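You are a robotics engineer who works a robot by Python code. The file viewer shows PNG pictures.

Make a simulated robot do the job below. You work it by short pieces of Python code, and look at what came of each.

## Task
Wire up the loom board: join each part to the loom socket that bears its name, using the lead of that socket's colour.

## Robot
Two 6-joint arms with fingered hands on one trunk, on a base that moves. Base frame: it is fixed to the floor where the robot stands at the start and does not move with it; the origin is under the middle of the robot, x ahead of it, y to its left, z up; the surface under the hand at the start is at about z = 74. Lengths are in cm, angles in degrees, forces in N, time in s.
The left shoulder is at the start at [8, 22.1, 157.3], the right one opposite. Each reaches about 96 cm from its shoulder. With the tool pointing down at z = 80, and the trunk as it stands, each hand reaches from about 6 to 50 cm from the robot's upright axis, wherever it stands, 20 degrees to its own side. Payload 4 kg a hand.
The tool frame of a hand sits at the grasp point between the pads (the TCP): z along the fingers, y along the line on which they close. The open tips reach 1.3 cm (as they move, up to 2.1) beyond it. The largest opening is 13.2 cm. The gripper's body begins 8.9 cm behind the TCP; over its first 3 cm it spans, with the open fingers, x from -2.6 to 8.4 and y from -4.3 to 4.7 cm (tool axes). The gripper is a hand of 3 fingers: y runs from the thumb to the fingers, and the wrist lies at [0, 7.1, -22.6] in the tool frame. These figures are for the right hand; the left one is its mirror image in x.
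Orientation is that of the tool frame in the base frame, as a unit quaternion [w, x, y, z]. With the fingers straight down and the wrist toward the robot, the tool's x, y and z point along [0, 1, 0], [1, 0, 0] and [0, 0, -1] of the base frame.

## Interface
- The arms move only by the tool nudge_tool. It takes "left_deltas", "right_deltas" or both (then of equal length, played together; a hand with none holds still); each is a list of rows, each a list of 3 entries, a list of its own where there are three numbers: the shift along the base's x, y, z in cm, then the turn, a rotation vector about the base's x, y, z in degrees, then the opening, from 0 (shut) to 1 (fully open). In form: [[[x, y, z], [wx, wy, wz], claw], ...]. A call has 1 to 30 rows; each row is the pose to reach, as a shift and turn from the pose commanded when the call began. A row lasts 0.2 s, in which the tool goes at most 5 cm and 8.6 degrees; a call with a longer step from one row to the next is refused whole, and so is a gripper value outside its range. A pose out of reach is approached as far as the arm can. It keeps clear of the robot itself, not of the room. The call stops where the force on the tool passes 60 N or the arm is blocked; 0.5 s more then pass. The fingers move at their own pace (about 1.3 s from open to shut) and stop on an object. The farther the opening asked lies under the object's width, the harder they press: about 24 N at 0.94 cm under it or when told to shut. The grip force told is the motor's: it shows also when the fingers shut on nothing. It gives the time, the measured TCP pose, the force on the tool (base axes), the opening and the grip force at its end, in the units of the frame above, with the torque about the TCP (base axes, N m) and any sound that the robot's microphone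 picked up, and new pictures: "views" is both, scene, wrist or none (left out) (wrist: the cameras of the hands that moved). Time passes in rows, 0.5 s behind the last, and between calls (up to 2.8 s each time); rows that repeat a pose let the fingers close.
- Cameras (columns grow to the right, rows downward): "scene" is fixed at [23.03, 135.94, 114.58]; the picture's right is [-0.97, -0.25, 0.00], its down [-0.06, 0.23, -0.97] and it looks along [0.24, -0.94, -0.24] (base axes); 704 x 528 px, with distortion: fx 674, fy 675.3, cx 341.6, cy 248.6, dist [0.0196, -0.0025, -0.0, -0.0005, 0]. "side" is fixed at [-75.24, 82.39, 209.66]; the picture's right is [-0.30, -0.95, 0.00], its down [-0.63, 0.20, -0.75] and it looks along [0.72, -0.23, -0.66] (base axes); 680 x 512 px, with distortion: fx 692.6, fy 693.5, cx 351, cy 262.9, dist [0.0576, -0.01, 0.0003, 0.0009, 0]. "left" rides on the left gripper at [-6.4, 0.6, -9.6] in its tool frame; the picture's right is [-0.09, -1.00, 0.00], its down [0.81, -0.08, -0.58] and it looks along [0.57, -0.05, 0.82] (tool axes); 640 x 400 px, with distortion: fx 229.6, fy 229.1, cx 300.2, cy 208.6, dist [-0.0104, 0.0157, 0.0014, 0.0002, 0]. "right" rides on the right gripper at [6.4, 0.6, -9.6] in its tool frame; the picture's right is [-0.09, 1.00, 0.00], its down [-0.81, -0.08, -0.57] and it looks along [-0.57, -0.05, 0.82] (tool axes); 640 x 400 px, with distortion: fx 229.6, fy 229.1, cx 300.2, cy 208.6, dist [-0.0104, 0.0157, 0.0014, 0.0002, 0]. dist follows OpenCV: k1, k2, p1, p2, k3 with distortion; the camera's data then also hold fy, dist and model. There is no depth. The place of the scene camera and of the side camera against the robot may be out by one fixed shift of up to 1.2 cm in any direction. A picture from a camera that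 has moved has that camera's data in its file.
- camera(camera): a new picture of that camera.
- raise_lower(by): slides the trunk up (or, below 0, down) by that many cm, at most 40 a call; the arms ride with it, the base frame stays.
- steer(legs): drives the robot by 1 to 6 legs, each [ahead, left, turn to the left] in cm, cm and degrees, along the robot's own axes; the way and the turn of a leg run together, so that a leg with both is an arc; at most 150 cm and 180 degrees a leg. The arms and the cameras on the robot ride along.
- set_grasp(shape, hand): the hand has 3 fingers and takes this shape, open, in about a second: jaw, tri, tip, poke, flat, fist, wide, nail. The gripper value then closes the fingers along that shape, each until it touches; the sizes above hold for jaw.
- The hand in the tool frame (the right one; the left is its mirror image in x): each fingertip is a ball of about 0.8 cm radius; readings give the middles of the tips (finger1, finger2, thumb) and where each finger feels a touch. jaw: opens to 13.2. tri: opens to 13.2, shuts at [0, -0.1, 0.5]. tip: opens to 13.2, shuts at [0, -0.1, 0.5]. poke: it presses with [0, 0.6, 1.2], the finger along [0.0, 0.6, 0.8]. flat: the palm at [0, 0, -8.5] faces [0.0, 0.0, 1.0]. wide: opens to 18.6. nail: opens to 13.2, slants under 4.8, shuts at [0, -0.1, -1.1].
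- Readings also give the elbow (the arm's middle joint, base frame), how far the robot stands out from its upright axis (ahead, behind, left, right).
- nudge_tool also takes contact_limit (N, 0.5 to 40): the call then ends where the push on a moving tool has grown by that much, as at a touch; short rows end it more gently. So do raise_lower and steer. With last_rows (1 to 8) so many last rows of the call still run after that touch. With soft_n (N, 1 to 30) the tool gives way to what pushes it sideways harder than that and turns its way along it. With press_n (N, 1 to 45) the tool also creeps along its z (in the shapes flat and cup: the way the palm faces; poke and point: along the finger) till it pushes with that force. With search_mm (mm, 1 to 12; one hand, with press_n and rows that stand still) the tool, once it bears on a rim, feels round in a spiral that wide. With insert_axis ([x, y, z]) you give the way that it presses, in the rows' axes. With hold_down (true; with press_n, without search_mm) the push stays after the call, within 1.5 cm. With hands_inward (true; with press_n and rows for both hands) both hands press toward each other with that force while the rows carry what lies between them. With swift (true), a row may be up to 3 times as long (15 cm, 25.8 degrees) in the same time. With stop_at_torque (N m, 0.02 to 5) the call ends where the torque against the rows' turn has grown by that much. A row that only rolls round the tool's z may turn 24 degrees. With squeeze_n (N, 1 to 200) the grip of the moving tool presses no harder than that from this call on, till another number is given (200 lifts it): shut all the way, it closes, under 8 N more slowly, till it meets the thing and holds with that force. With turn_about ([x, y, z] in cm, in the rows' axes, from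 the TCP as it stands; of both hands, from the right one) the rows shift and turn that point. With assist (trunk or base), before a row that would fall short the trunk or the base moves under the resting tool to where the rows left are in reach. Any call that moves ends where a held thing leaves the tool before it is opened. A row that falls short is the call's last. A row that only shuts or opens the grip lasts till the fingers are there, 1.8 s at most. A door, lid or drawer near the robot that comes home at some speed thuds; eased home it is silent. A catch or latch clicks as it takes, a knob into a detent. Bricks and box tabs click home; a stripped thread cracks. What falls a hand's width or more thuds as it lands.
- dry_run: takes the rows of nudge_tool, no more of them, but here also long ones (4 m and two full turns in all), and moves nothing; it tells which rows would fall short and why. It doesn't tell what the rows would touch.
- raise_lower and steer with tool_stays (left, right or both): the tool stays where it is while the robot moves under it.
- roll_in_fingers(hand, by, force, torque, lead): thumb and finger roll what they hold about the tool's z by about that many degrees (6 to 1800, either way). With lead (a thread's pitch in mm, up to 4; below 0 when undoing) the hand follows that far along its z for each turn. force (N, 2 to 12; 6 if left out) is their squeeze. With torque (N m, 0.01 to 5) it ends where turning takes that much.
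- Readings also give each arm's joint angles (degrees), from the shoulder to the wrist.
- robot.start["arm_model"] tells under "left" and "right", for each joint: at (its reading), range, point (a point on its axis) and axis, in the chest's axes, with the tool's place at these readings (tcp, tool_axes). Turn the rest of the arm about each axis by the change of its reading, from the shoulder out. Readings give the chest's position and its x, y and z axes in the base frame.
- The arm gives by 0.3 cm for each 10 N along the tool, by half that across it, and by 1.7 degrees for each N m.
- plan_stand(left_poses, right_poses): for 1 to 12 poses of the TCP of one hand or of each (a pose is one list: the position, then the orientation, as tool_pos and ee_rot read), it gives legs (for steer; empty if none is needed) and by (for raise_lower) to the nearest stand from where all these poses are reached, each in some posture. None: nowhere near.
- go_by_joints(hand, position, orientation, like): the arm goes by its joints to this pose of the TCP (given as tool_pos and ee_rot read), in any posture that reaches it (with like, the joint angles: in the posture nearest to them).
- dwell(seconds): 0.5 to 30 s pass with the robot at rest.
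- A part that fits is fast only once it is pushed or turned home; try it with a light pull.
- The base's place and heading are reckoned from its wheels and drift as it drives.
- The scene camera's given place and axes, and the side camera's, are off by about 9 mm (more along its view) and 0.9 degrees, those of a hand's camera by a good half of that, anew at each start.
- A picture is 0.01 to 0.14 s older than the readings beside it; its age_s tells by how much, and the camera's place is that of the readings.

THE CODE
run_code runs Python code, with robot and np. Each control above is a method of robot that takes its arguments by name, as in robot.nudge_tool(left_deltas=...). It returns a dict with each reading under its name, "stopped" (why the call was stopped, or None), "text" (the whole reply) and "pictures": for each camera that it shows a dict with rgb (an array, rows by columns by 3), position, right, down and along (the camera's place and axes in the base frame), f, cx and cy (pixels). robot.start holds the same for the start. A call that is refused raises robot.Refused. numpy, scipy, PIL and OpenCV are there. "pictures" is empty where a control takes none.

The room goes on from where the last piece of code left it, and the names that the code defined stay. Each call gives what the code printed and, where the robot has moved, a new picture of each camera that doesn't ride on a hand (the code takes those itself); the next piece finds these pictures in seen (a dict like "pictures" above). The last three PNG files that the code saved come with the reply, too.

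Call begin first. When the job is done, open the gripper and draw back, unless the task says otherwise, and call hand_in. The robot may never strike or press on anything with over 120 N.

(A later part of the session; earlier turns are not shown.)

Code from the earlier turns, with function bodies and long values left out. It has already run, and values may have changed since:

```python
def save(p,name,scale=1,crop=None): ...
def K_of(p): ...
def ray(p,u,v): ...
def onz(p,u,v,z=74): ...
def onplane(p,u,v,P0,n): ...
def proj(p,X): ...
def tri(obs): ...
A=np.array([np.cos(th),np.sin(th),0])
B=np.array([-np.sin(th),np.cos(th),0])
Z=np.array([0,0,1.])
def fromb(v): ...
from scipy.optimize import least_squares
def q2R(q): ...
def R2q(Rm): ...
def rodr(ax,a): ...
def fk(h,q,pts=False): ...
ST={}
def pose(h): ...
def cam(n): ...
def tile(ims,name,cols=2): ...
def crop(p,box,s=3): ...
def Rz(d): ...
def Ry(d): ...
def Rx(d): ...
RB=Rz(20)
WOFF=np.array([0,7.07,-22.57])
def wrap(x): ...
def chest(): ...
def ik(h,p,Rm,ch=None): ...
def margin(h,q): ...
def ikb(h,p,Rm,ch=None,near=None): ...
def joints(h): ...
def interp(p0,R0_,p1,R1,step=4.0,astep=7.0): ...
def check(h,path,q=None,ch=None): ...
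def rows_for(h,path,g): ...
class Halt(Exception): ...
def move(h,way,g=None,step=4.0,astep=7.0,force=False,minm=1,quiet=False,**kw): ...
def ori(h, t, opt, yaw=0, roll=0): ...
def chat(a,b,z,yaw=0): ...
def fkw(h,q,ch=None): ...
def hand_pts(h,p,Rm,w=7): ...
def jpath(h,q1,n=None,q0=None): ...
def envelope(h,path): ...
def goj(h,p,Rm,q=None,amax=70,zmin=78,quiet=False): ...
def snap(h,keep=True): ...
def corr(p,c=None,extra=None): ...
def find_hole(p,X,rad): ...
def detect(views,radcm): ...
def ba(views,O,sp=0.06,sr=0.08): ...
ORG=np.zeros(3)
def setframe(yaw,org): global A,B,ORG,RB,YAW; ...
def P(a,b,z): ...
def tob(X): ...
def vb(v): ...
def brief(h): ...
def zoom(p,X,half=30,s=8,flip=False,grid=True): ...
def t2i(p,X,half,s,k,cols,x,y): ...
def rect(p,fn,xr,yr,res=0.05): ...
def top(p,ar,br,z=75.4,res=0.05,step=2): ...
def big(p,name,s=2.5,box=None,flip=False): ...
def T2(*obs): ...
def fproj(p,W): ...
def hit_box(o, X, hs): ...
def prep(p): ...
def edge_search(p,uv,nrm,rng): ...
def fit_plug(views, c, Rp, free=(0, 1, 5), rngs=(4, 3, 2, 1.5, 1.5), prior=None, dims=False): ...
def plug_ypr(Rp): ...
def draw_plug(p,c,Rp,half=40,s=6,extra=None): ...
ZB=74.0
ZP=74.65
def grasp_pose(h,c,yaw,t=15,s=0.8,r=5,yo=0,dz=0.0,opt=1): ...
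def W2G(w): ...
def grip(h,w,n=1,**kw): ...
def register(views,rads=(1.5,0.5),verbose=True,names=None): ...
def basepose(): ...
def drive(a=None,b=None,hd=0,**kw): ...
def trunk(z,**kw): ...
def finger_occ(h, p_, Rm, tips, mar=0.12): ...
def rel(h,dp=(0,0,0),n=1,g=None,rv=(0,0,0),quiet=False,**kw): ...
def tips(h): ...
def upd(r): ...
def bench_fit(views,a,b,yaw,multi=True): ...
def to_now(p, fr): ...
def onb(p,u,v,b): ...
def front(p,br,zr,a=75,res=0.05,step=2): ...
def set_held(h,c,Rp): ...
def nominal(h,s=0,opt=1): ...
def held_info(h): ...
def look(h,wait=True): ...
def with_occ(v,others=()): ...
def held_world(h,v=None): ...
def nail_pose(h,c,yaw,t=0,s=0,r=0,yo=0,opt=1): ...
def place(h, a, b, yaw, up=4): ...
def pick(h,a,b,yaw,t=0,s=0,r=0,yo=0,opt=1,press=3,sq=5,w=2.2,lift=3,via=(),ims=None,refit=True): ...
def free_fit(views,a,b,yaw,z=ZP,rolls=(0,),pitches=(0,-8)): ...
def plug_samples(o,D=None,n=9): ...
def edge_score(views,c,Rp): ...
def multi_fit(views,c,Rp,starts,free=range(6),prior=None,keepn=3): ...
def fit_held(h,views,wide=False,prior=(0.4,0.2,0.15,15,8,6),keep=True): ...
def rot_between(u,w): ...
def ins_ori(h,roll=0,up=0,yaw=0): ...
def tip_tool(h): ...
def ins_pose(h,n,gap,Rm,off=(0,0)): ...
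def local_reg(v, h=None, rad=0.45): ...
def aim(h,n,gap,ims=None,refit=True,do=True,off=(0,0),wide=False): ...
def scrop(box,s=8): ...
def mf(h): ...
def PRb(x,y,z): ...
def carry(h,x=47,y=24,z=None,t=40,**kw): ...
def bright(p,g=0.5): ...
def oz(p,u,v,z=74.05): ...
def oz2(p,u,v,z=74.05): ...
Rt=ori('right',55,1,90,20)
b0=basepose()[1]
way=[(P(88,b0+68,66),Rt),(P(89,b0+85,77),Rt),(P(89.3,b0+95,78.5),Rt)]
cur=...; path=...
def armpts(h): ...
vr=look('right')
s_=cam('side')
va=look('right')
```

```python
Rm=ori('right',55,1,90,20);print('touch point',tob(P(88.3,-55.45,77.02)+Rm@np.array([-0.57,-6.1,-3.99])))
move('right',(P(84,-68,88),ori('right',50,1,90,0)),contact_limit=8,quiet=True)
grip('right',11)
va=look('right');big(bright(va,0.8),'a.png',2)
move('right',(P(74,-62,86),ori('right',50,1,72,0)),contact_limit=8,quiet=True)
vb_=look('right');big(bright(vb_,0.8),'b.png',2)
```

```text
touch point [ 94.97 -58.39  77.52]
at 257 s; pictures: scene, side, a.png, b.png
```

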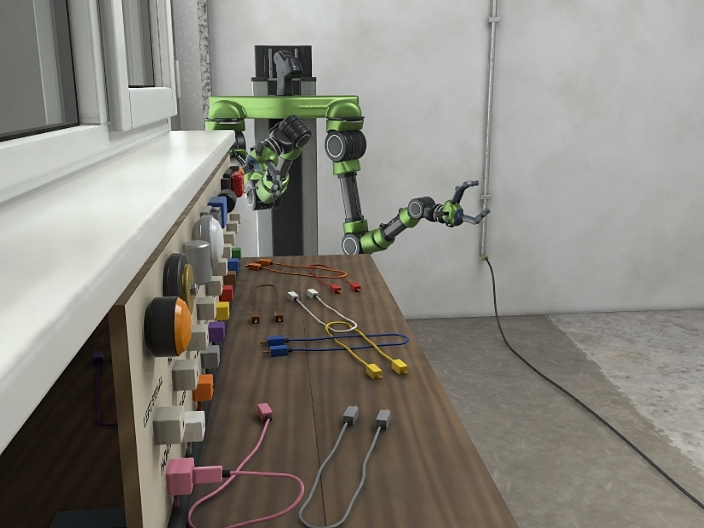

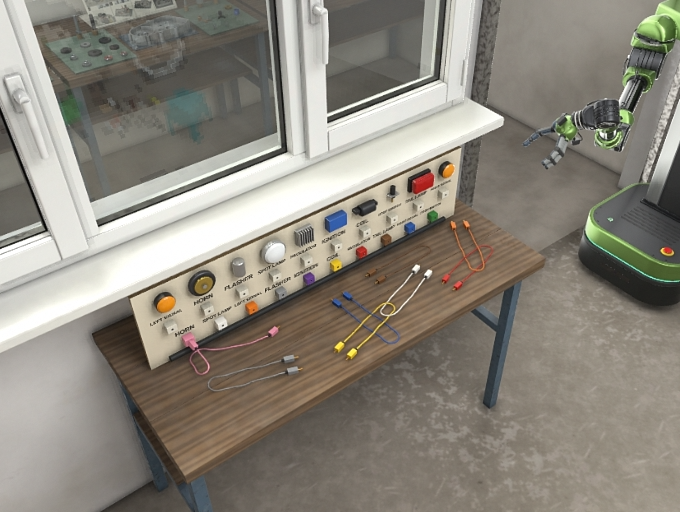

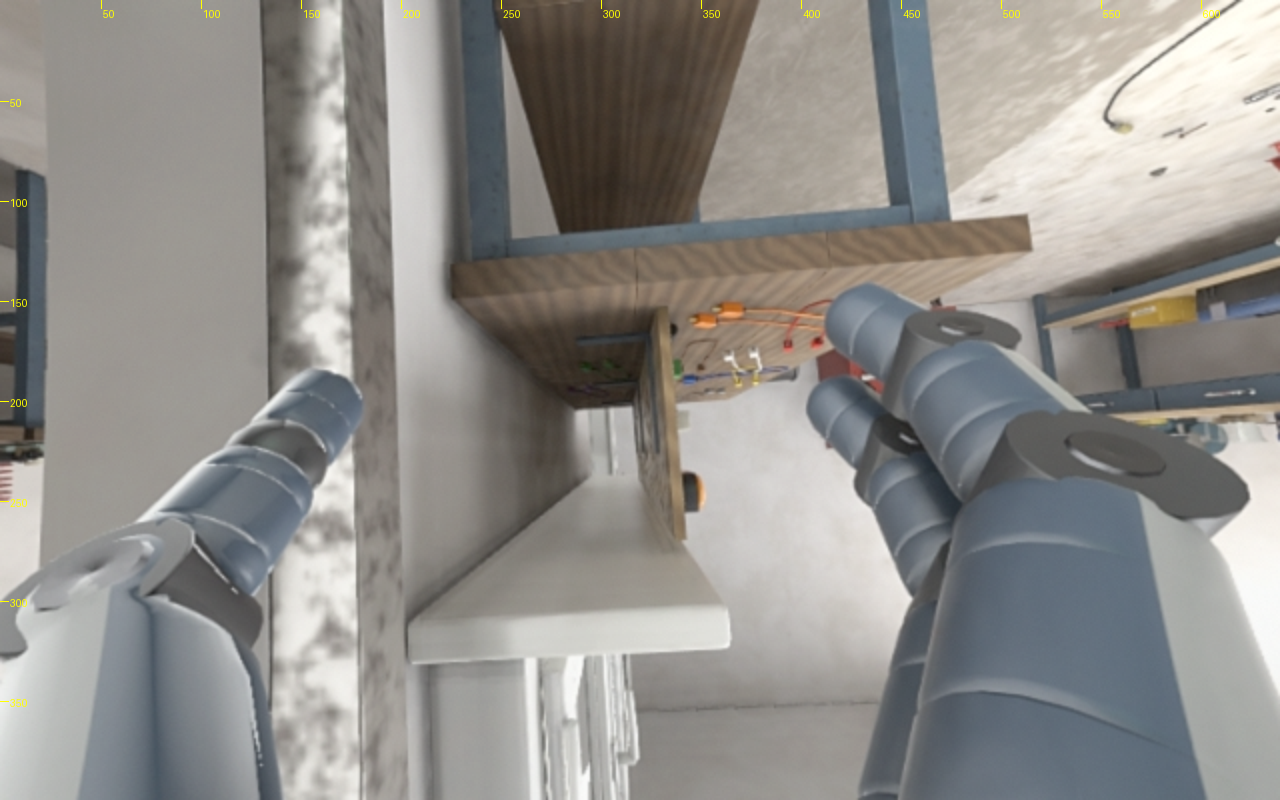

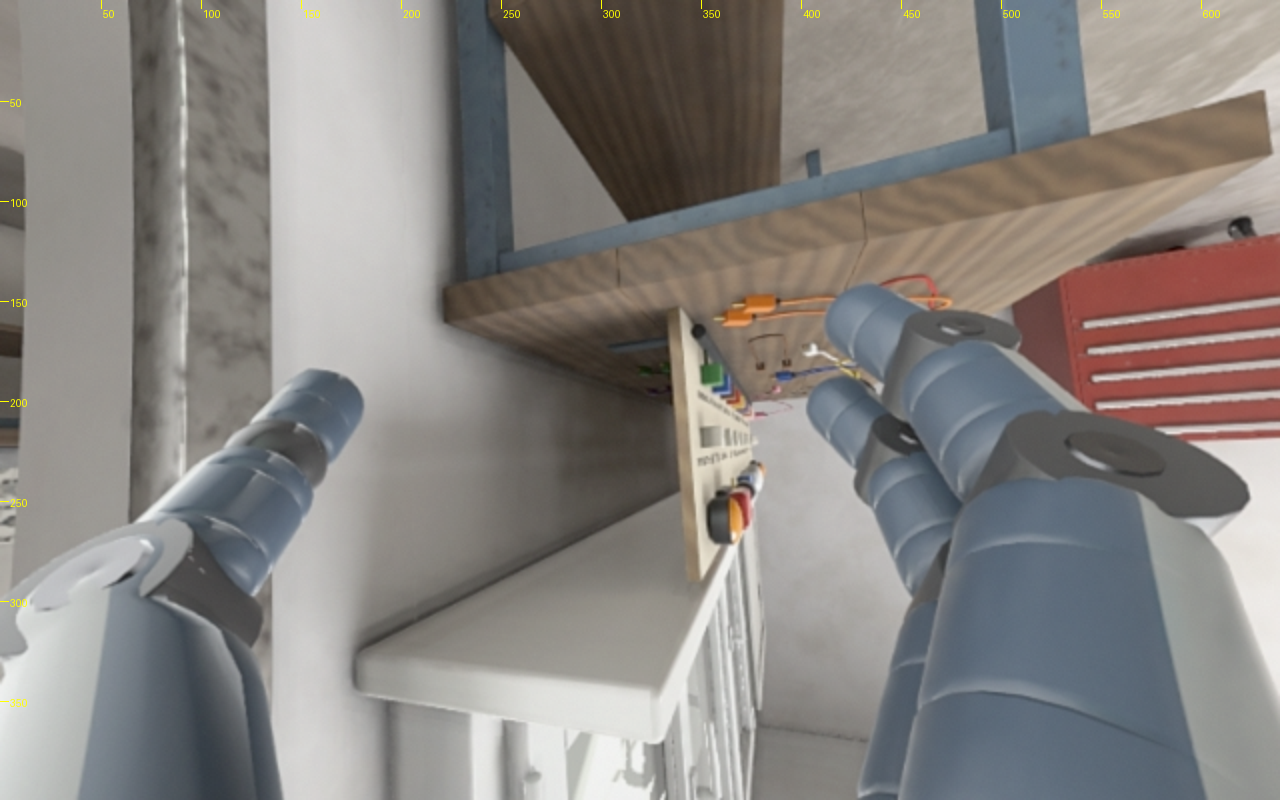

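```python
LM={'bb':(97.95,-38.2,74.05),'bf':(45.9,-38.25,74.05),'ff':(77,-30.95,74.05),'fb':(78.2,-30.95,74.05),'tf':(77,-30.95,98.9),'tb':(78.2,-30.95,98.9)}
def reg_pts(obs,s2=True,wyaw=2):
    # obs: (view, board point, u, v)
    piv=P(80,-30,0);y0,o0=YAW,ORG.copy()
    def tf(x): return y0+x[0],piv+Rz(x[0])@(o0-piv)+x[1:]
    def res(x):
        yw,og=tf(x);return np.concatenate([(fproj(v,og+Rz(yw)@np.array(X))[0]-(np.array([u,w])/2-.25 if s2 else np.array([u,w])))/0.5 for v,X,u,w in obs]+[[x[0]/wyaw,(og[2]+.01)/0.1]])
    s=least_squares(res,np.zeros(4),loss='soft_l1');setframe(*tf(s.x));print('reg',s.x[0].round(2),vb(s.x[1:]),'res px',(s.fun[:-2]*.5).round(1))
reg_pts([(va,LM['bb'],455,298),(va,LM['bf'],1031,251),(va,LM['ff'],667,306),(va,LM['tf'],686,540),(vb_,LM['bb'],445,321),(vb_,LM['bf'],1272,154),(vb_,LM['ff'],680,307),(vb_,LM['tf'],701,580)])
def vline(obs):
    M=[];r_=[]
    for p,u,v in obs:
        o,d=ray(p,u/2-.25,v/2-.25);o=tob(o);d=vb(d);nn=np.array([-d[1],d[0]]);nn/=np.linalg.norm(nn);M.append(nn);r_.append(nn@o[:2])
    return np.linalg.lstsq(np.array(M),np.array(r_),rcond=None)[0]
print('post edges',vline([(va,265,100),(vb_,132,100)]),vline([(va,347,100),(vb_,186,100)]),vline([(va,388,100),(vb_,268,100)]),'wall far edge',vline([(va,46,100),(vb_,24,100)]))
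print('sill back bottom',T2((va,409,622),(vb_,356,652)),'front bottom',T2((va,728,605),(vb_,657,690)))
print('leg',vline([(va,470,240),(vb_,466,260)]),vline([(va,947,200),(vb_,1087,120)]),vline([(va,912,200),(vb_,1013,120)]))
print(basepose())
```

```text
reg 0.42 [-0.21  0.93  0.07] res px [ 0.2  0.8  2.3 -0.4  2.2 -0.2  2.1 -0.1 -0.9  0.6 -1.6 -0.1  0.1 -1.   0.1  0.2]
post edges [ 98.89 -59.76] [ 95.08 -59.5 ] [ 94.93 -55.83] wall far edge [109.29 -59.7 ]
sill back bottom (array([ 98.81, -47.57, 100.17]), [0.04, 0.04]) front bottom (array([ 76.85, -47.48, 100.11]), [0.03, 0.03])
leg [ 97.19 -35.41] [ 49.77 -34.29] [ 53.58 -35.12]
(np.float64(63.10660295347708), np.float64(-143.15508963757773), np.float64(90.16870820403145))
at 257 s; pictures: none, as the robot has not moved
```

```python
OBST={'post':((95,-59.7,0),(110,-55.7,250)),'wall':((98.8,-59.7,0),(110,250,250)),'sill':((76.8,-47.7,100.1),(100,140,103.4)),'board':((77,-31,74),(78.7,73,98.9)),
      'parts':((73.5,-28,91),(77,70,98.3)),'socks':((75,-25.4,78),(77,67.4,87.4)),'bench':((45.9,-38.3,68),(98,80,74.03)),'window':((90,-42,103),(100,135,250))}
def body_spheres(h,p,Rm,q=None,ch=None,w=2.4,shape='nail'):
    s=1 if h=='right' else -1;e=(w-2.4)/4
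    Lc=[('thumbK',[0,-5.7-e,-4.3],1.35),('fingK',[1.2,5.4+e,-4.5],1.3),('fingK',[-1.2,5.4+e,-4.5],1.3),('fingD',[1.2,4.1+e*1.6,-1.7],1.0),('fingD',[-1.2,4.1+e*1.6,-1.7],1.0),
        ('prox',[1.2,4.2,-6.7],1.1),('prox',[-1.2,4.2,-6.7],1.1),('palm',[0,2,-11.3],2.8),('palm',[0,-1.7,-11.3],2.8),('plate',[-s*2.8,1,-12.5],1.0),('cam',[s*7,0.5,-10.2],1.9),('neck',[0,2.6,-17],3.6),('wrist',WOFF,5.5)]
    out=[(n,p+Rm@np.array(x),r) for n,x,r in Lc]
    if q is not None:
        _,_,Pp=fkw(h,q,ch);sh,el,wr=Pp[1],Pp[3],Pp[5]
        out+=[('shoulder',sh,8.2),('yaw',sh+10*Z,8.2),('elbow',el,6.6)]+[('upper',sh+(el-sh)*k,r) for k,r in((.3,6),(.5,4.5),(.65,4.5),(.8,6))]+[('fore',el+(wr-el)*k,r) for k,r in((.2,5.2),(.35,5.2),(.6,3.8),(.8,4.5))]
    return out
def clear(h,p=None,Rm=None,ch=None,near=None,top=4,skip=(),w=2.4):
    if p is None: p,Rm=pose(h)
    q,m=ikb(h,p,Rm,ch,joints(h) if near is None else near);res={}
    for n,x,r in body_spheres(h,p,Rm,q,ch,w):
        X=tob(x)
        for on,(lo,hi) in OBST.items():
            if (n,on) in skip: continue
            d=np.linalg.norm(np.maximum(0,np.maximum(np.array(lo)-X,X-np.array(hi))))-r
            res[(n,on)]=min(res.get((n,on),99),d)
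    return [(k,round(float(v),1)) for k,v in sorted(res.items(),key=lambda kv:kv[1])[:top]]
def pathclear(h,way,**kw):
    cur=pose(h);res={};q=joints(h)
    for w_ in way:
        for p,Rm in interp(*cur,*w_,step=2):
            q=ikb(h,p,Rm,None,q)[0]
            for k,v in clear(h,p,Rm,near=q,**kw): res[k]=min(res.get(k,99),v)
        cur=w_
    return sorted(res.items(),key=lambda kv:kv[1])[:4]
def driveclear(h,db,da=0):
    p,Rm=pose(h);cp,cR=chest();res={}
    for k in np.linspace(0,1,int(abs(db)/2)+2):
        d=k*(db*B+da*A)
        for kk,v in clear(h,p+d,Rm,(cp+d,cR)): res[kk]=min(res.get(kk,99),v)
    return sorted(res.items(),key=lambda kv:kv[1])[:5]
grip('right',2.4)
Rt=ori('right',50,1,90,20)
way=[(P(83,-62,79),Rt),(P(85.5,-55,77.3),Rt),(P(86,-47.5,77.3),Rt)]
print(pathclear('right',way))
move('right',way,step=2,contact_limit=6)
print(armpts('right'),clear('right'))
vr=look('right');big(bright(vr,0.7),'a.png',2)
```

```text
[(('thumbK', 'post'), 1.7), (('palm', 'post'), 2.1), (('neck', 'post'), 4.1), (('thumbK', 'wall'), 5.1)]
right t 270.0 pos [ 86.  -47.4  77.2] F [-0.09  0.03  0.  ] w 2.39 gf 0.1 q [-0.4, 72.6, 0.0, 40.0, -27.5, -74.0, -64.4] stopped None
{'sh': array([  85.5, -135. ,   91.5]), 'el': array([ 85.1, -97.9,  84. ]), 'wr': array([ 84.3, -64.6,  93.3]), 'tcp': array([ 86. , -47.4,  77.2])} [(('palm', 'post'), 2.1), (('neck', 'post'), 4.1), (('thumbK', 'post'), 4.3), (('thumbK', 'wall'), 5.1)]
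at 270 s; pictures: scene, side, a.png
```

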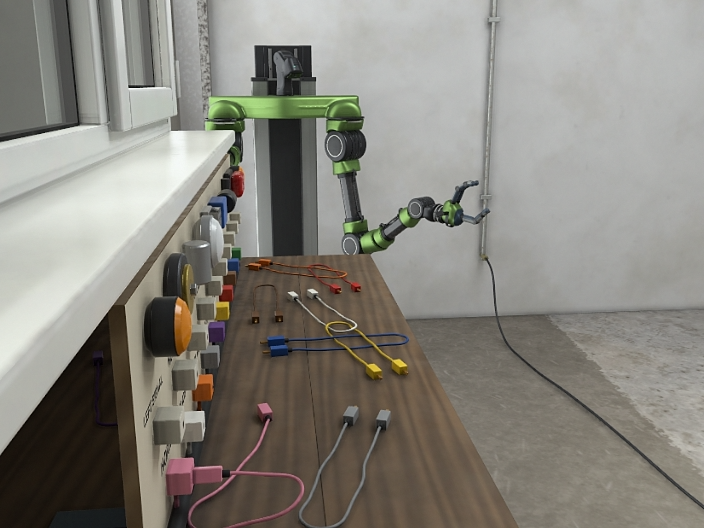

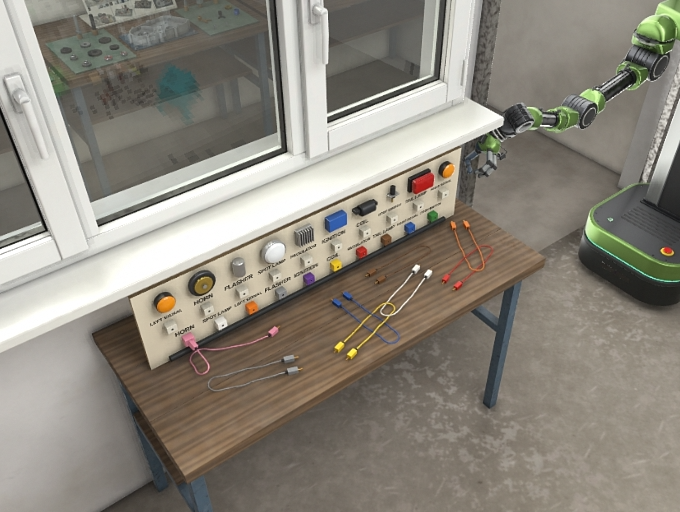

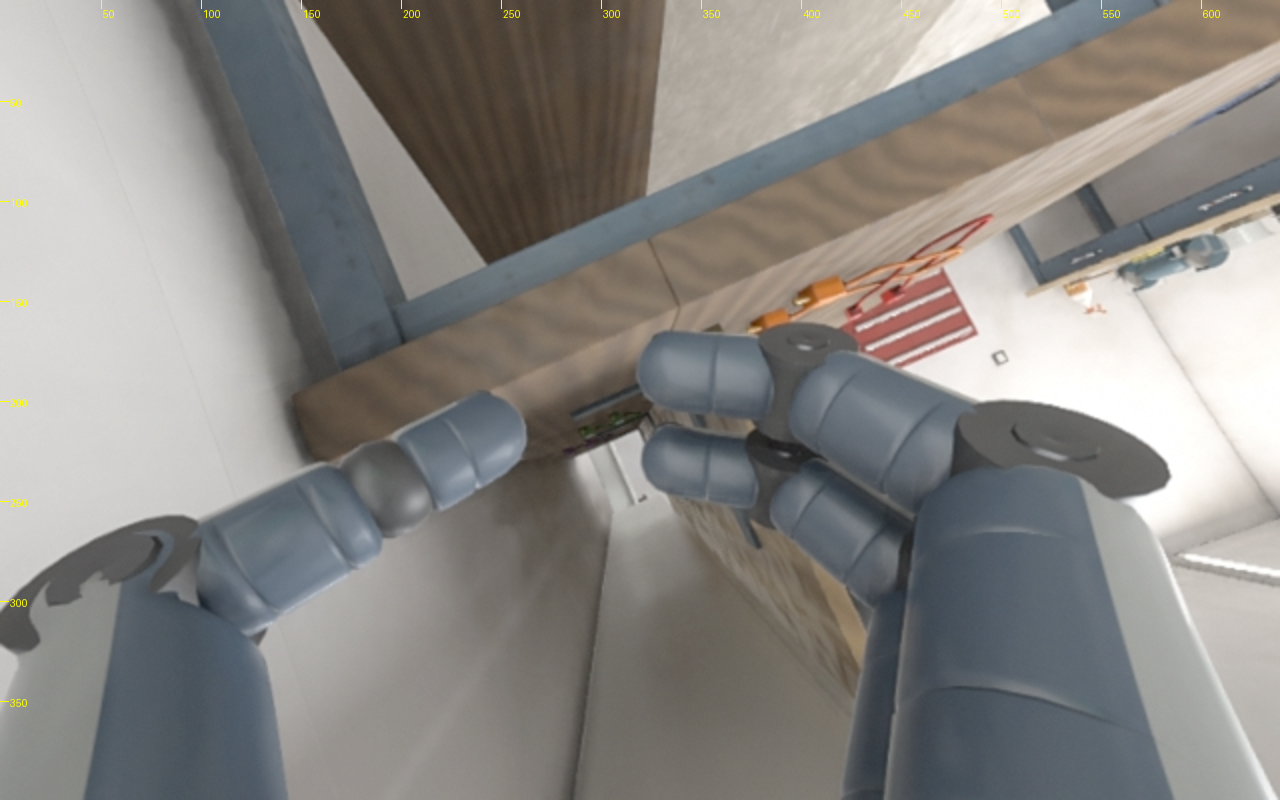

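```python
Rt=ori('right',54,1,90,20)
move('right',(P(86,-46.6,77.3),Rt),step=1,astep=2,contact_limit=6,quiet=True)
def fwd(d,left=0,**kw):
    r=upd(robot.steer(legs=[[float(d),float(left),0.]],contact_limit=6,**kw));print('base',np.round(basepose(),1),r['stopped'],'F',vb(ST['right_force']),armpts('right'));return r
print(driveclear('right',9))
fwd(9)
p_=tob(pose('right')[0]);move('right',(P(88.6,p_[1],77.3),Rt),step=1,contact_limit=6,quiet=True)
print(driveclear('right',25))
fwd(12)
vr=look('right');big(bright(vr,0.7),'a.png',2)
big(cam('side'),'b.png',4,(420,40,680,330))
```

```text
[(('palm', 'post'), 2.3), (('thumbK', 'bench'), 3.2), (('fingD', 'bench'), 3.9), (('neck', 'post'), 4.4), (('thumbK', 'post'), 5.0)]
base [  63.2 -134.3   90.7] None F [-0.01 -0.32  0.1 ] {'sh': array([  85.4, -126.3,   91.4]), 'el': array([ 84.6, -89.2,  82.9]), 'wr': array([ 83.8, -56.2,  92.1]), 'tcp': array([ 85.9, -37.9,  77.2])}
[(('cam', 'bench'), 2.0), (('wrist', 'sill'), 2.3), (('wrist', 'board'), 2.3), (('thumbK', 'bench'), 2.4), (('thumbK', 'wall'), 2.6)]
base [  63.1 -122.5   90.5] None F [ 0.2  -0.92  1.  ] {'sh': array([  85.2, -114.6,   91.5]), 'el': array([ 85.7, -77.8,  83. ]), 'wr': array([ 86.4, -44.4,  92.3]), 'tcp': array([ 88.5, -26.2,  77.4])}
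at 279 s; pictures: scene, side, a.png, b.png
```

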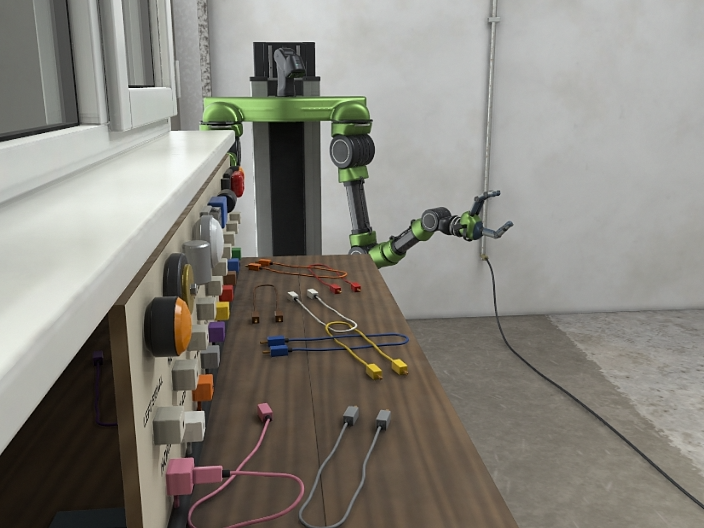

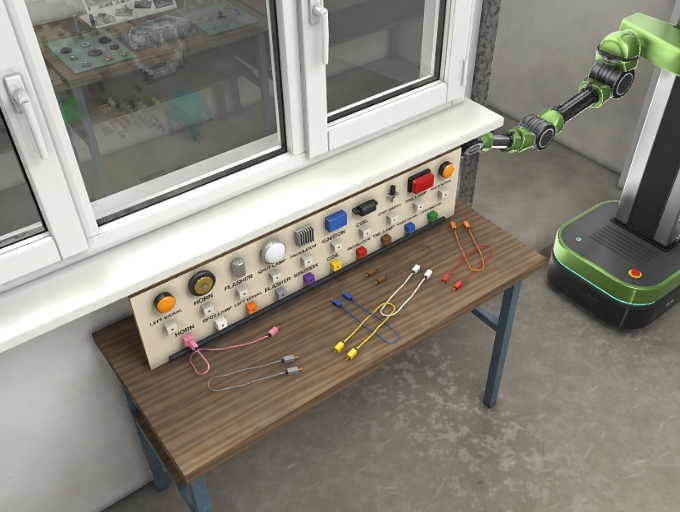

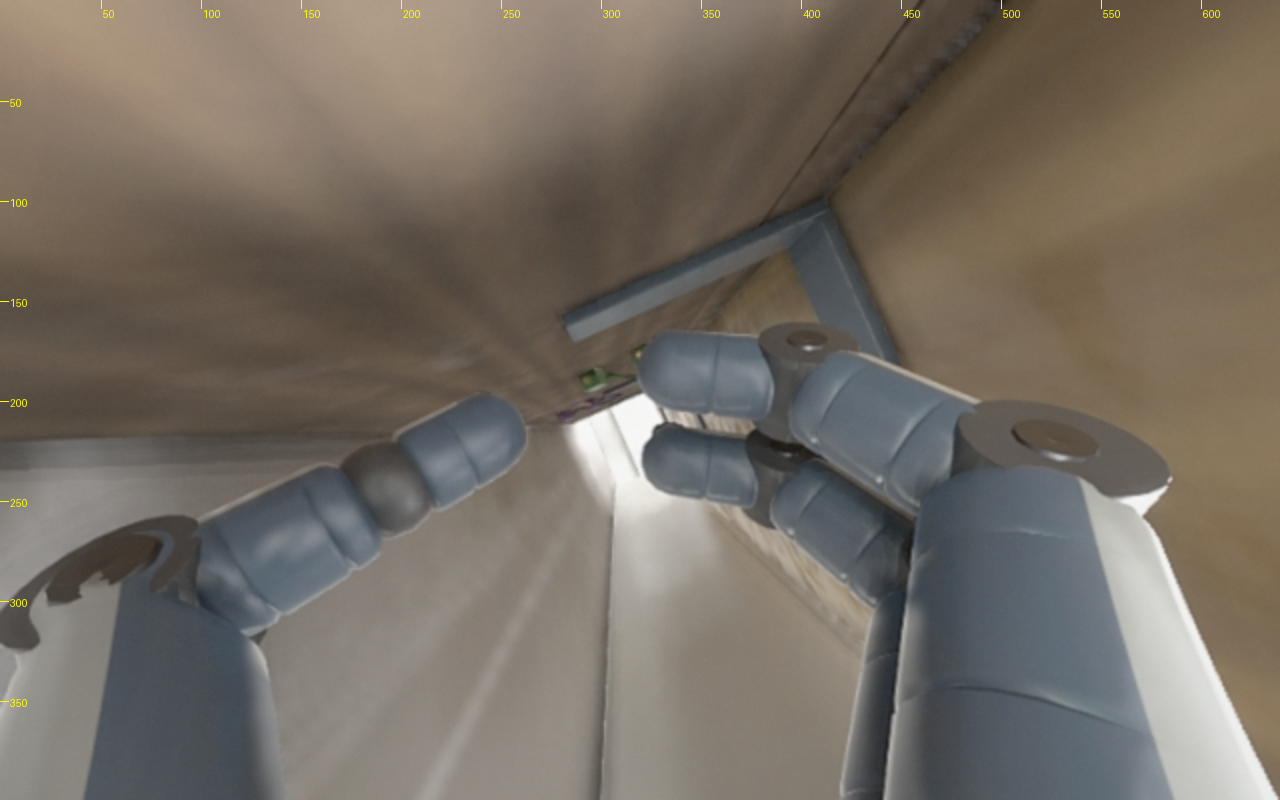

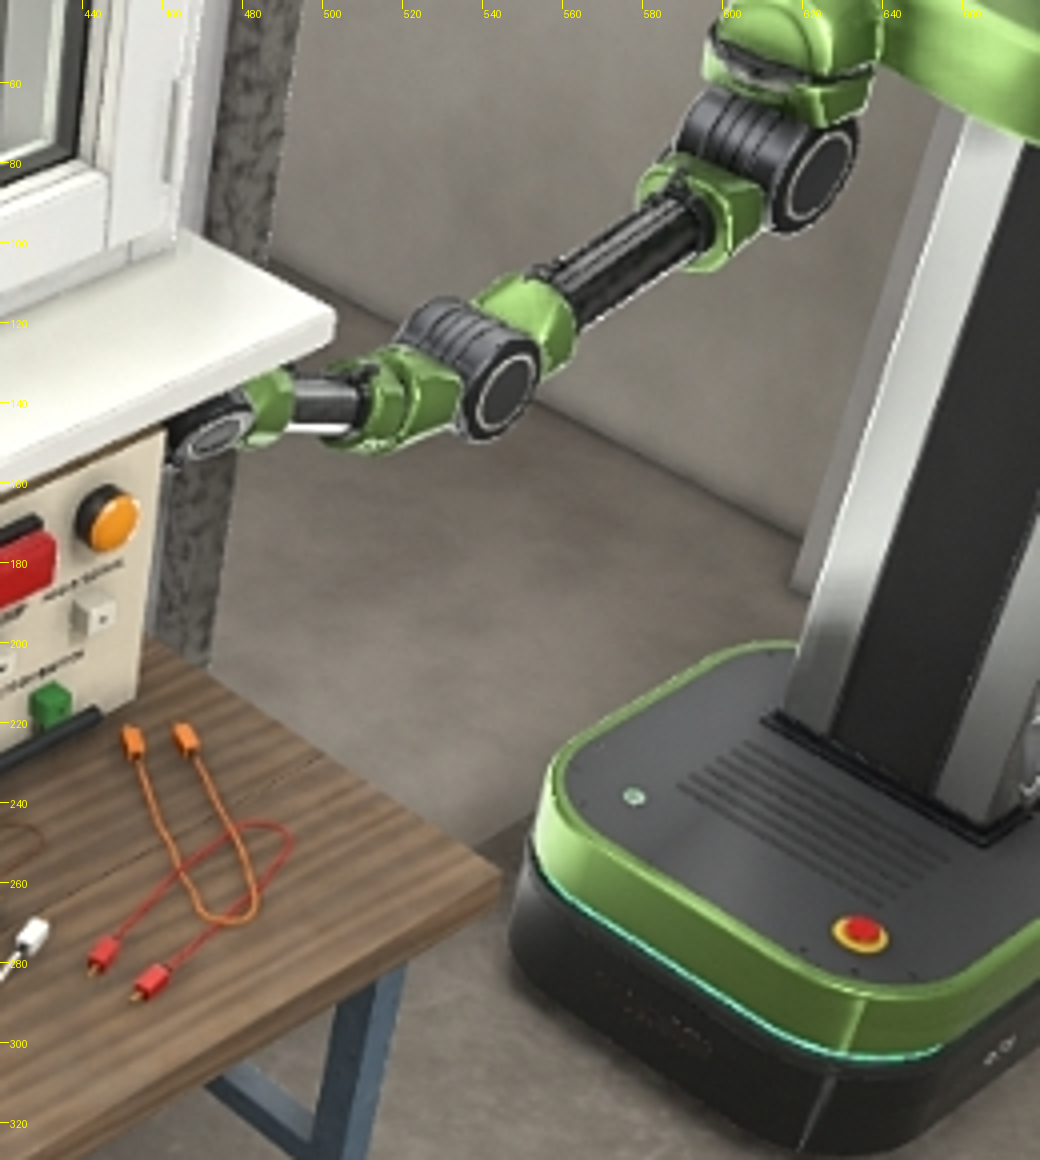

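```python
print('bracket',oz2(vr,560,316),oz2(vr,829,195),'board line',oz2(vr,997,0),oz2(vr,900,115),'bench back edge',oz2(vr,0,441),oz2(vr,400,431))
print(driveclear('right',17))
fwd(17)
vr=look('right');big(bright(vr,0.7),'a.png',2)
print(clear('right'))
```

```text
bracket [ 88.39 -20.78  74.  ] [ 78.35 -20.85  74.  ] board line [ 78.71 -28.08  74.  ] [ 78.46 -24.96  74.  ] bench back edge [ 98.41 -28.65  74.  ] [ 98.9  -12.89  74.  ]
[(('cam', 'bench'), 1.9), (('wrist', 'board'), 2.2), (('wrist', 'sill'), 2.4), (('thumbK', 'bench'), 2.4), (('thumbK', 'wall'), 2.7)]
base [  62.9 -106.    90.5] None F [ 0.45  0.37 -0.2 ] {'sh': array([ 85.1, -97.8,  91.5]), 'el': array([ 85.7, -61.2,  82.7]), 'wr': array([ 86.3, -27.6,  92.2]), 'tcp': array([88.4, -9.4, 77.3])}
[(('cam', 'bench'), 1.9), (('wrist', 'board'), 2.1), (('wrist', 'sill'), 2.4), (('thumbK', 'bench'), 2.4)]
at 284 s; pictures: scene, side, a.png
```

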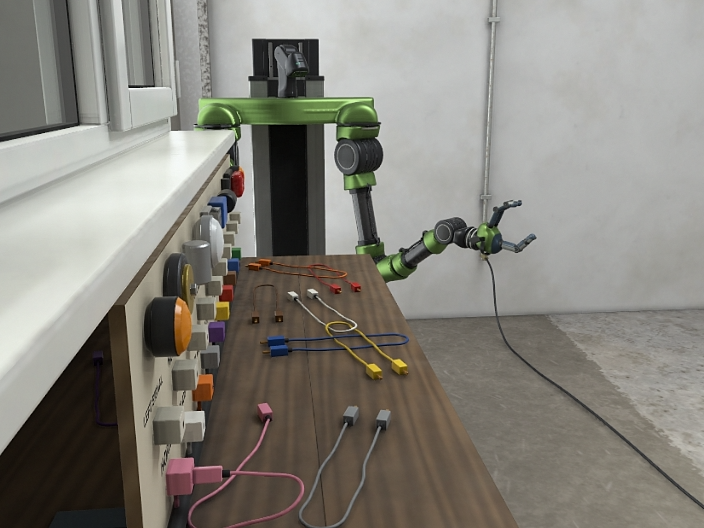

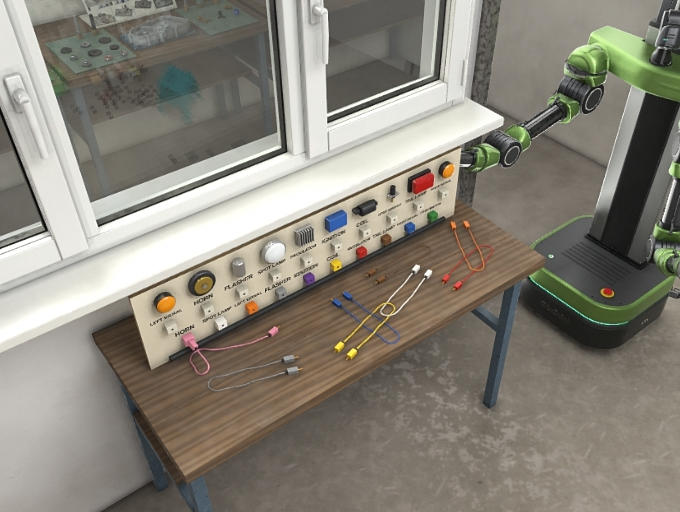

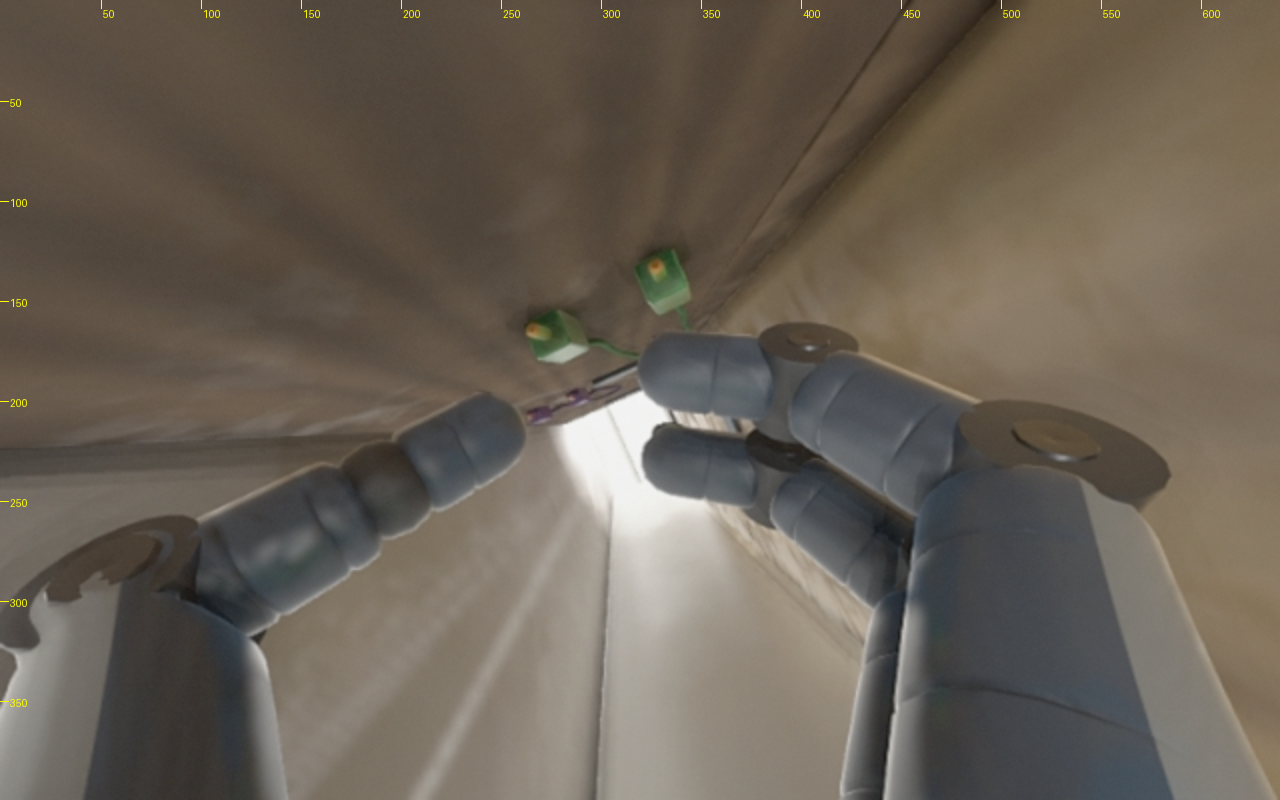

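```python
setframe(YAW,ORG+RB@np.array([0.3,-1.2,0]))
vg=with_occ(bright(vr,0.6))
def bench_fit(views,a,b,yaw,spread=1.0,yaws=(0,10,-10)):
    st=[(da*spread,db*spread,0,0,0,dy) for da,db in((0,0),(.35,0),(-.35,0),(0,.3),(0,-.3)) for dy in yaws]
    f=multi_fit(views,P(a,b,ZP),RB@Rz(yaw),st,free=(0,1,5))[0];f['yaw']=plug_ypr(f['R'])[0];return f
g1=oz2(vr,556,336,ZP);g2=oz2(vr,663,282,ZP);print(g1,g2)
f1=bench_fit([vg],g1[0],g1[1],-75,2);f2=bench_fit([vg],g2[0],g2[1],-75,2)
for f in(f1,f2): print(tob(f['c']),f['yaw'],f['s'])
tile([draw_plug(vg,f['c'],f['R'],35,8) for f in(f1,f2)],'a.png')
def pinch2(h,c,heading,t,r,psi):
    # thumb against the lower finger; heading: way the hand leans toward, along the plug
    sg=1 if h=='right' else -1;Rm=ori(h,t,1,heading-sg*psi,sg*r)
    Fc=np.array([sg*1.2,1.05,-1.1]);Tc=np.array([0,-1.15,-1.2]);p=np.array(c)-Rm@((Fc+Tc)/2)
    Fo=np.array([sg*1.2,1.9,-1.1]);To=np.array([0,-2.0,-1.2])
    p[2]=ORG[2]+ZB+0.03-min((Rm@Fo)[2]-0.85,(Rm@To)[2]-1.05)
    Rp=RB@Rz(heading)
    print('   closed F,T in plug axes',Rp.T@(p+Rm@Fc-c),Rp.T@(p+Rm@Tc-c),'open',Rp.T@(p+Rm@Fo-c),Rp.T@(p+Rm@To-c))
    return p,Rm
for t,r_,psi in((38,12,20),(38,12,15),(35,12,15),(40,14,20)):
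    p_,Rm=pinch2('right',f1['c'],f1['yaw']+180,t,r_,psi);W=tob(p_+Rm@WOFF);db=W[1]-armpts('right')['wr'][1];cp,cR=chest()
    print(t,r_,psi,tob(p_),'wrist',W,'drive',db.round(1),clear('right',p_,Rm,(cp+db*B,cR),skip=[(n,'bench') for n in('fingD','thumbK','fingK')]))
```

```text
[88.26 -2.46 74.6 ] [84.21 -3.28 74.6 ]
[88.21 -2.1  74.65] -77.49245346386371 0.594
[84.21 -3.39 74.65] -78.44006775370599 0.604
   closed F,T in plug axes [-0.02  1.24  0.26] [ 0.02 -1.24  0.61] open [0.27 2.02 0.44] [-0.27 -2.02  0.43]
38 12 20 [88.21 -0.9  74.57] wrist [ 83.2  -14.26  93.44] drive 12.2 [(('wrist', 'board'), -1.0), (('fore', 'board'), 0.2), (('wrist', 'parts'), 0.7), (('wrist', 'sill'), 1.2)]
   closed F,T in plug axes [-0.13  1.24  0.26] [ 0.13 -1.24  0.61] open [0.09 2.04 0.44] [-0.09 -2.04  0.43]
38 12 15 [88.1  -0.91 74.57] wrist [ 84.28 -14.65  93.44] drive 11.8 [(('wrist', 'board'), 0.1), (('fore', 'board'), 1.2), (('wrist', 'sill'), 1.2), (('wrist', 'parts'), 1.8)]
   closed F,T in plug axes [-0.15  1.24  0.31] [ 0.15 -1.24  0.61] open [0.07 2.04 0.49] [-0.07 -2.04  0.43]
35 12 15 [88.09 -0.94 74.53] wrist [ 84.46 -13.74  94.09] drive 12.8 [(('wrist', 'board'), 0.3), (('wrist', 'sill'), 0.5), (('fore', 'board'), 1.3), (('wrist', 'parts'), 2.0)]
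   closed F,T in plug axes [-0.    1.25  0.35] [ 0.   -1.25  0.64] open [0.28 2.02 0.55] [-0.28 -2.02  0.43]
40 14 20 [88.2  -0.89 74.67] wrist [ 83.66 -14.92  93.16] drive 11.6 [(('wrist', 'board'), -0.5), (('fore', 'board'), 0.6), (('wrist', 'parts'), 1.2), (('wrist', 'sill'), 1.4)]
at 284 s; pictures: a.png
```

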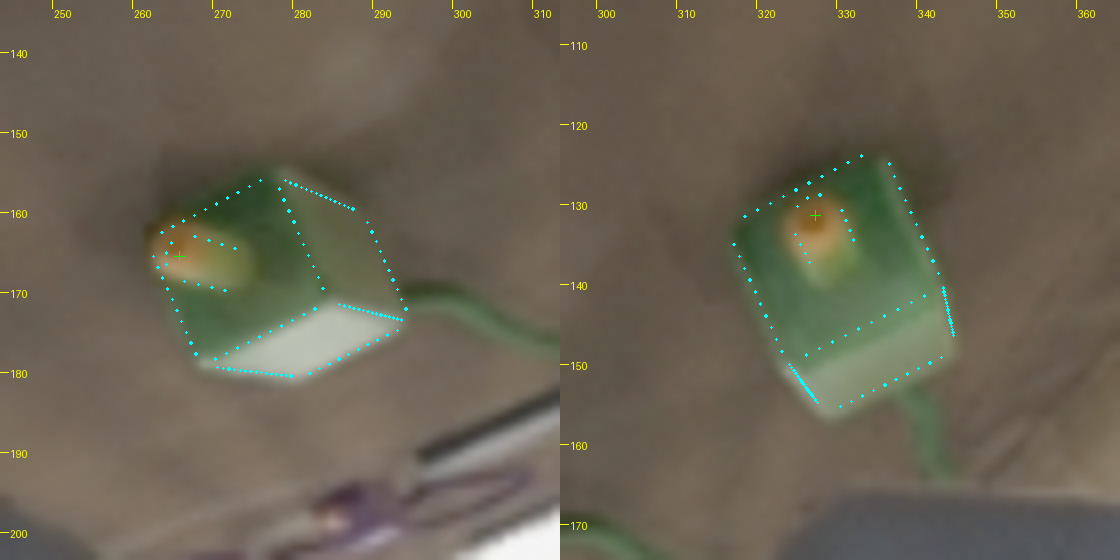

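```python
SK=[(n,'bench') for n in('fingD','thumbK','fingK')]
cg=tob(f1['c']);hdg=f1['yaw']+180
fwd(11.3)
tgtc=P(*cg)+0.6*(RB@Rz(hdg)[:,0])
p_,Rm=pinch2('right',tgtc,hdg,39,12,8)
hov=p_+1.1*Z-0.0*B
print(pathclear('right',[(hov,Rm)],skip=SK),ikb('right',hov,Rm,near=joints('right')))
```

```text
base [ 62.3 -93.3  90.2] None F [-1.28  0.57 -0.3 ] {'sh': array([ 84.6, -85.5,  91.5]), 'el': array([ 85.1, -49.1,  82.8]), 'wr': array([ 85.9, -15.4,  92.1]), 'tcp': array([88. ,  2.8, 77.2])}
   closed F,T in plug axes [-0.27  1.21  0.25] [ 0.27 -1.21  0.61] open [-0.15  2.04  0.43] [ 0.15 -2.04  0.43]
[(('wrist', 'sill'), 0.3), (('wrist', 'board'), 1.5), (('cam', 'bench'), 2.3), (('fore', 'board'), 2.4)] (array([  1.19,  76.2 ,   0.  ,  33.93, -28.2 , -75.39, -78.57]), np.float64(19.925109631990686))
at 287 s; pictures: scene, side
```

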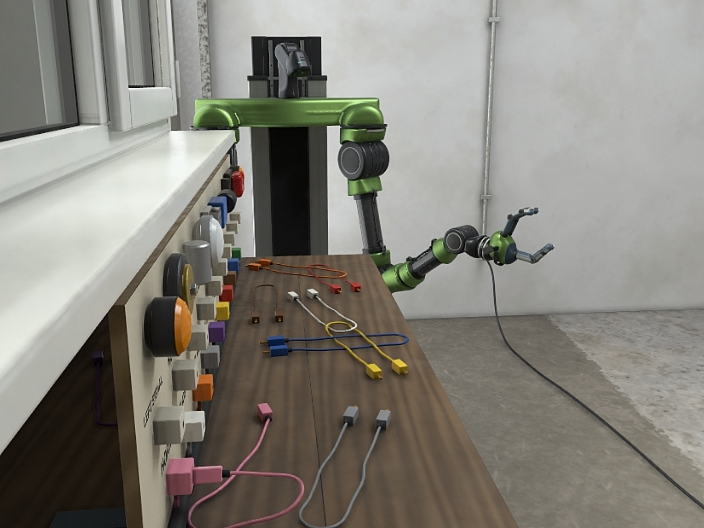

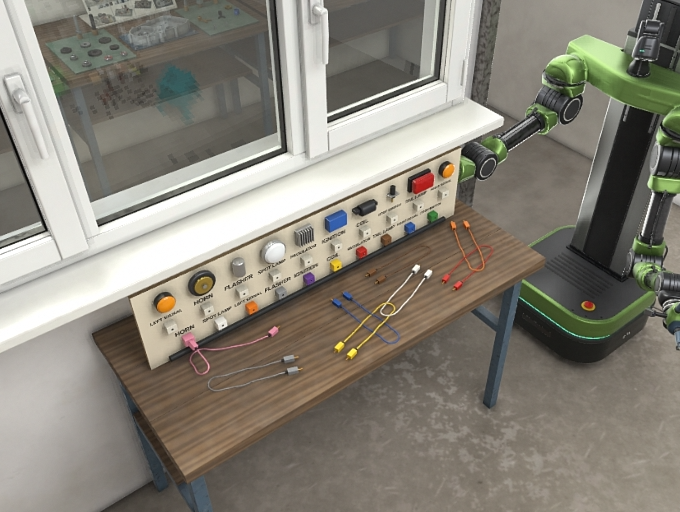

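```python
T_,R_,PS=42,13,8
p_,Rm=pinch2('right',tgtc,hdg,T_,R_,PS);hov=p_+0.9*Z
print(pathclear('right',[(hov,Rm)],skip=SK))
move('right',(hov,Rm),step=0.6,astep=2,contact_limit=5);tips('right')
vr=look('right');vg=with_occ(bright(vr,0.6))
f1=bench_fit([vg],cg[0],cg[1],hdg-180,2);print(tob(f1['c']),f1['yaw'],f1['s'])
tile([draw_plug(vg,f1['c'],f1['R'],70,5)],'a.png',1);big(bright(vr,0.7),'b.png',2)
```

```text
closed F,T in plug axes [-0.25  1.22  0.26] [ 0.25 -1.22  0.62] open [-0.13  2.04  0.45] [ 0.13 -2.04  0.43]
[(('wrist', 'sill'), 1.1), (('wrist', 'board'), 1.7), (('cam', 'bench'), 2.0), (('fore', 'board'), 2.6)]
right t 288.7 pos [87.83 -0.53 75.71] F [-0.67 -0.08 -0.2 ] w 2.39 gf 0.0 q [1.4, 71.4, 0.0, 43.0, -27.4, -77.0, -78.2] stopped None
   tips [[1.23, 1.95, -1.11], [-1.17, 1.98, -1.08], [0.07, -2.16, -1.22]] touch None w 2.39 gf 0.0
[88.18 -2.91 74.65] -82.51241776520527 0.291
at 289 s; pictures: scene, side, a.png, b.png
```

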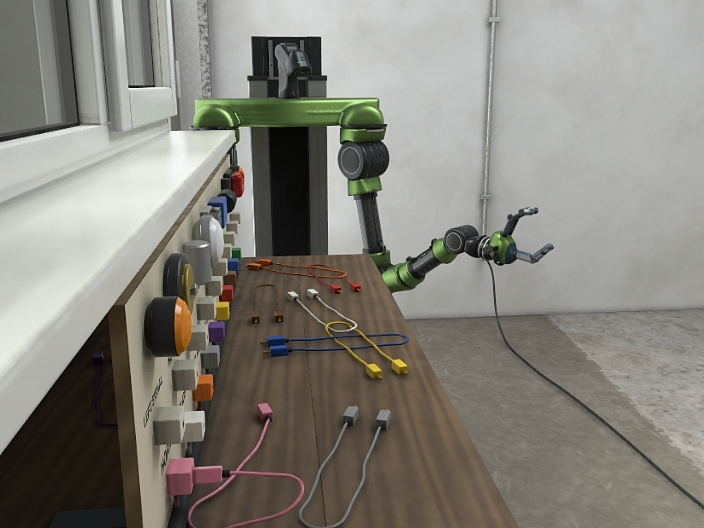

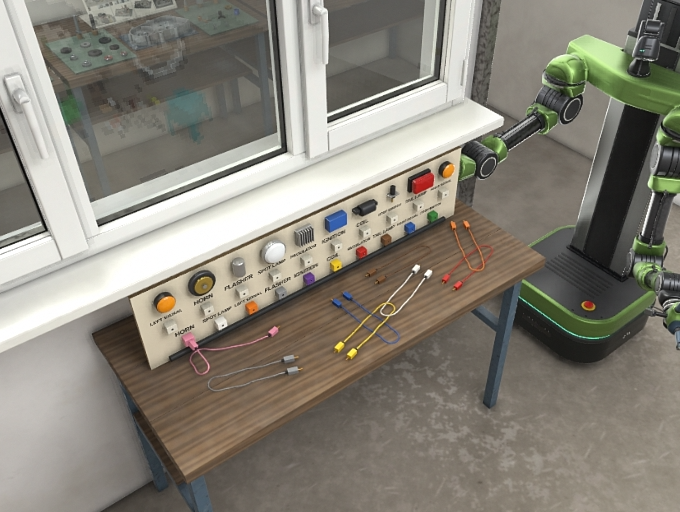

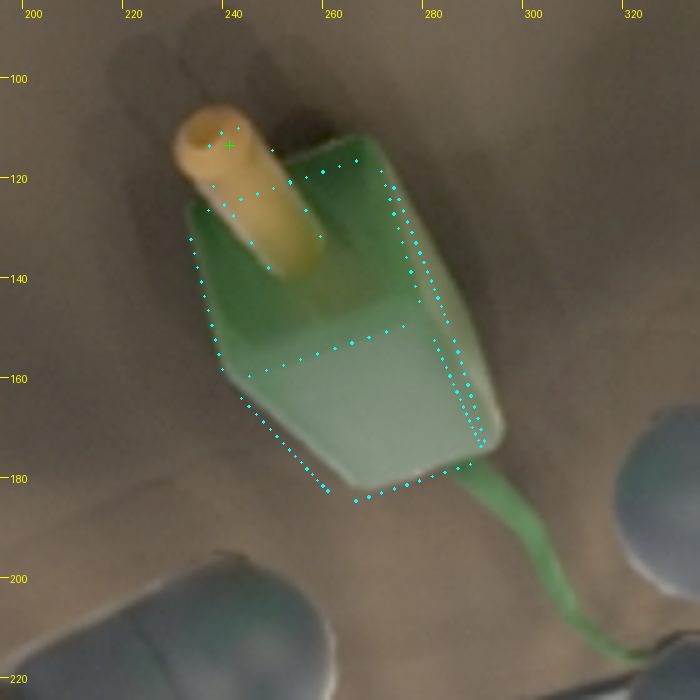

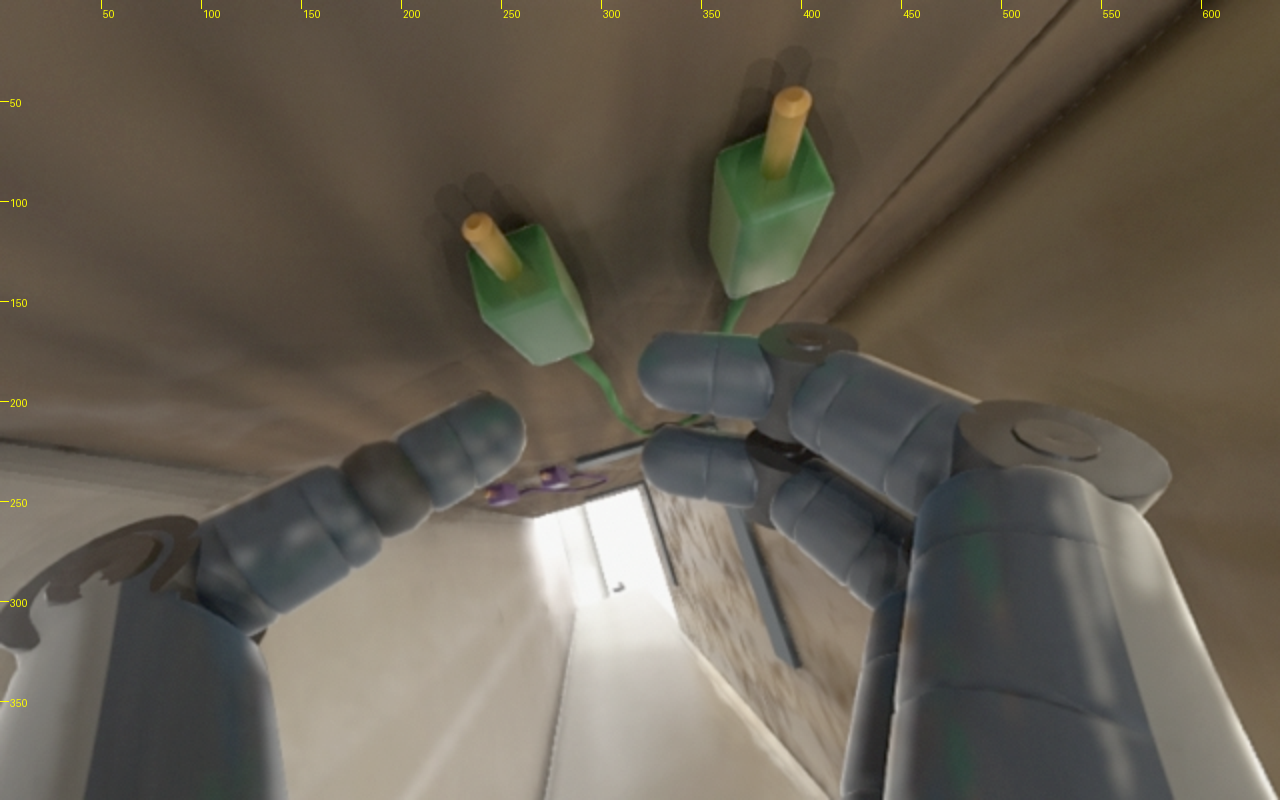

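```python
def wide_fit(views,a,b,yaw,z=ZP,ds=(-1.2,-.6,0,.6,1.2),dl=(-.3,0,.3),yaws=(0,),free=(0,1,2,5)):
    st=[(d,l,0,0,0,y) for d in ds for l in dl for y in yaws]
    f=multi_fit(views,P(a,b,z),RB@Rz(yaw),st,free=free,prior=(2,2,0.25,20,10,20))[0];f['yaw']=plug_ypr(f['R'])[0];print('  fit',tob(f['c']),plug_ypr(f['R']),f['s']);return f
f1=wide_fit([vg],88.2,-3.3,-78);f2=wide_fit([vg],84.3,-4.4,-78)
tile([draw_plug(vg,f['c'],f['R'],70,5) for f in(f1,f2)],'a.png');print(tob(vr['tp']))
```

```text
fit [88.09 -3.13 74.68] [-78.99  -0.     0.  ] 0.729
  fit [84.25 -3.94 74.66] [-77.48  -0.     0.  ] 0.636
[87.71 -0.31 75.72]
at 289 s; pictures: a.png
```

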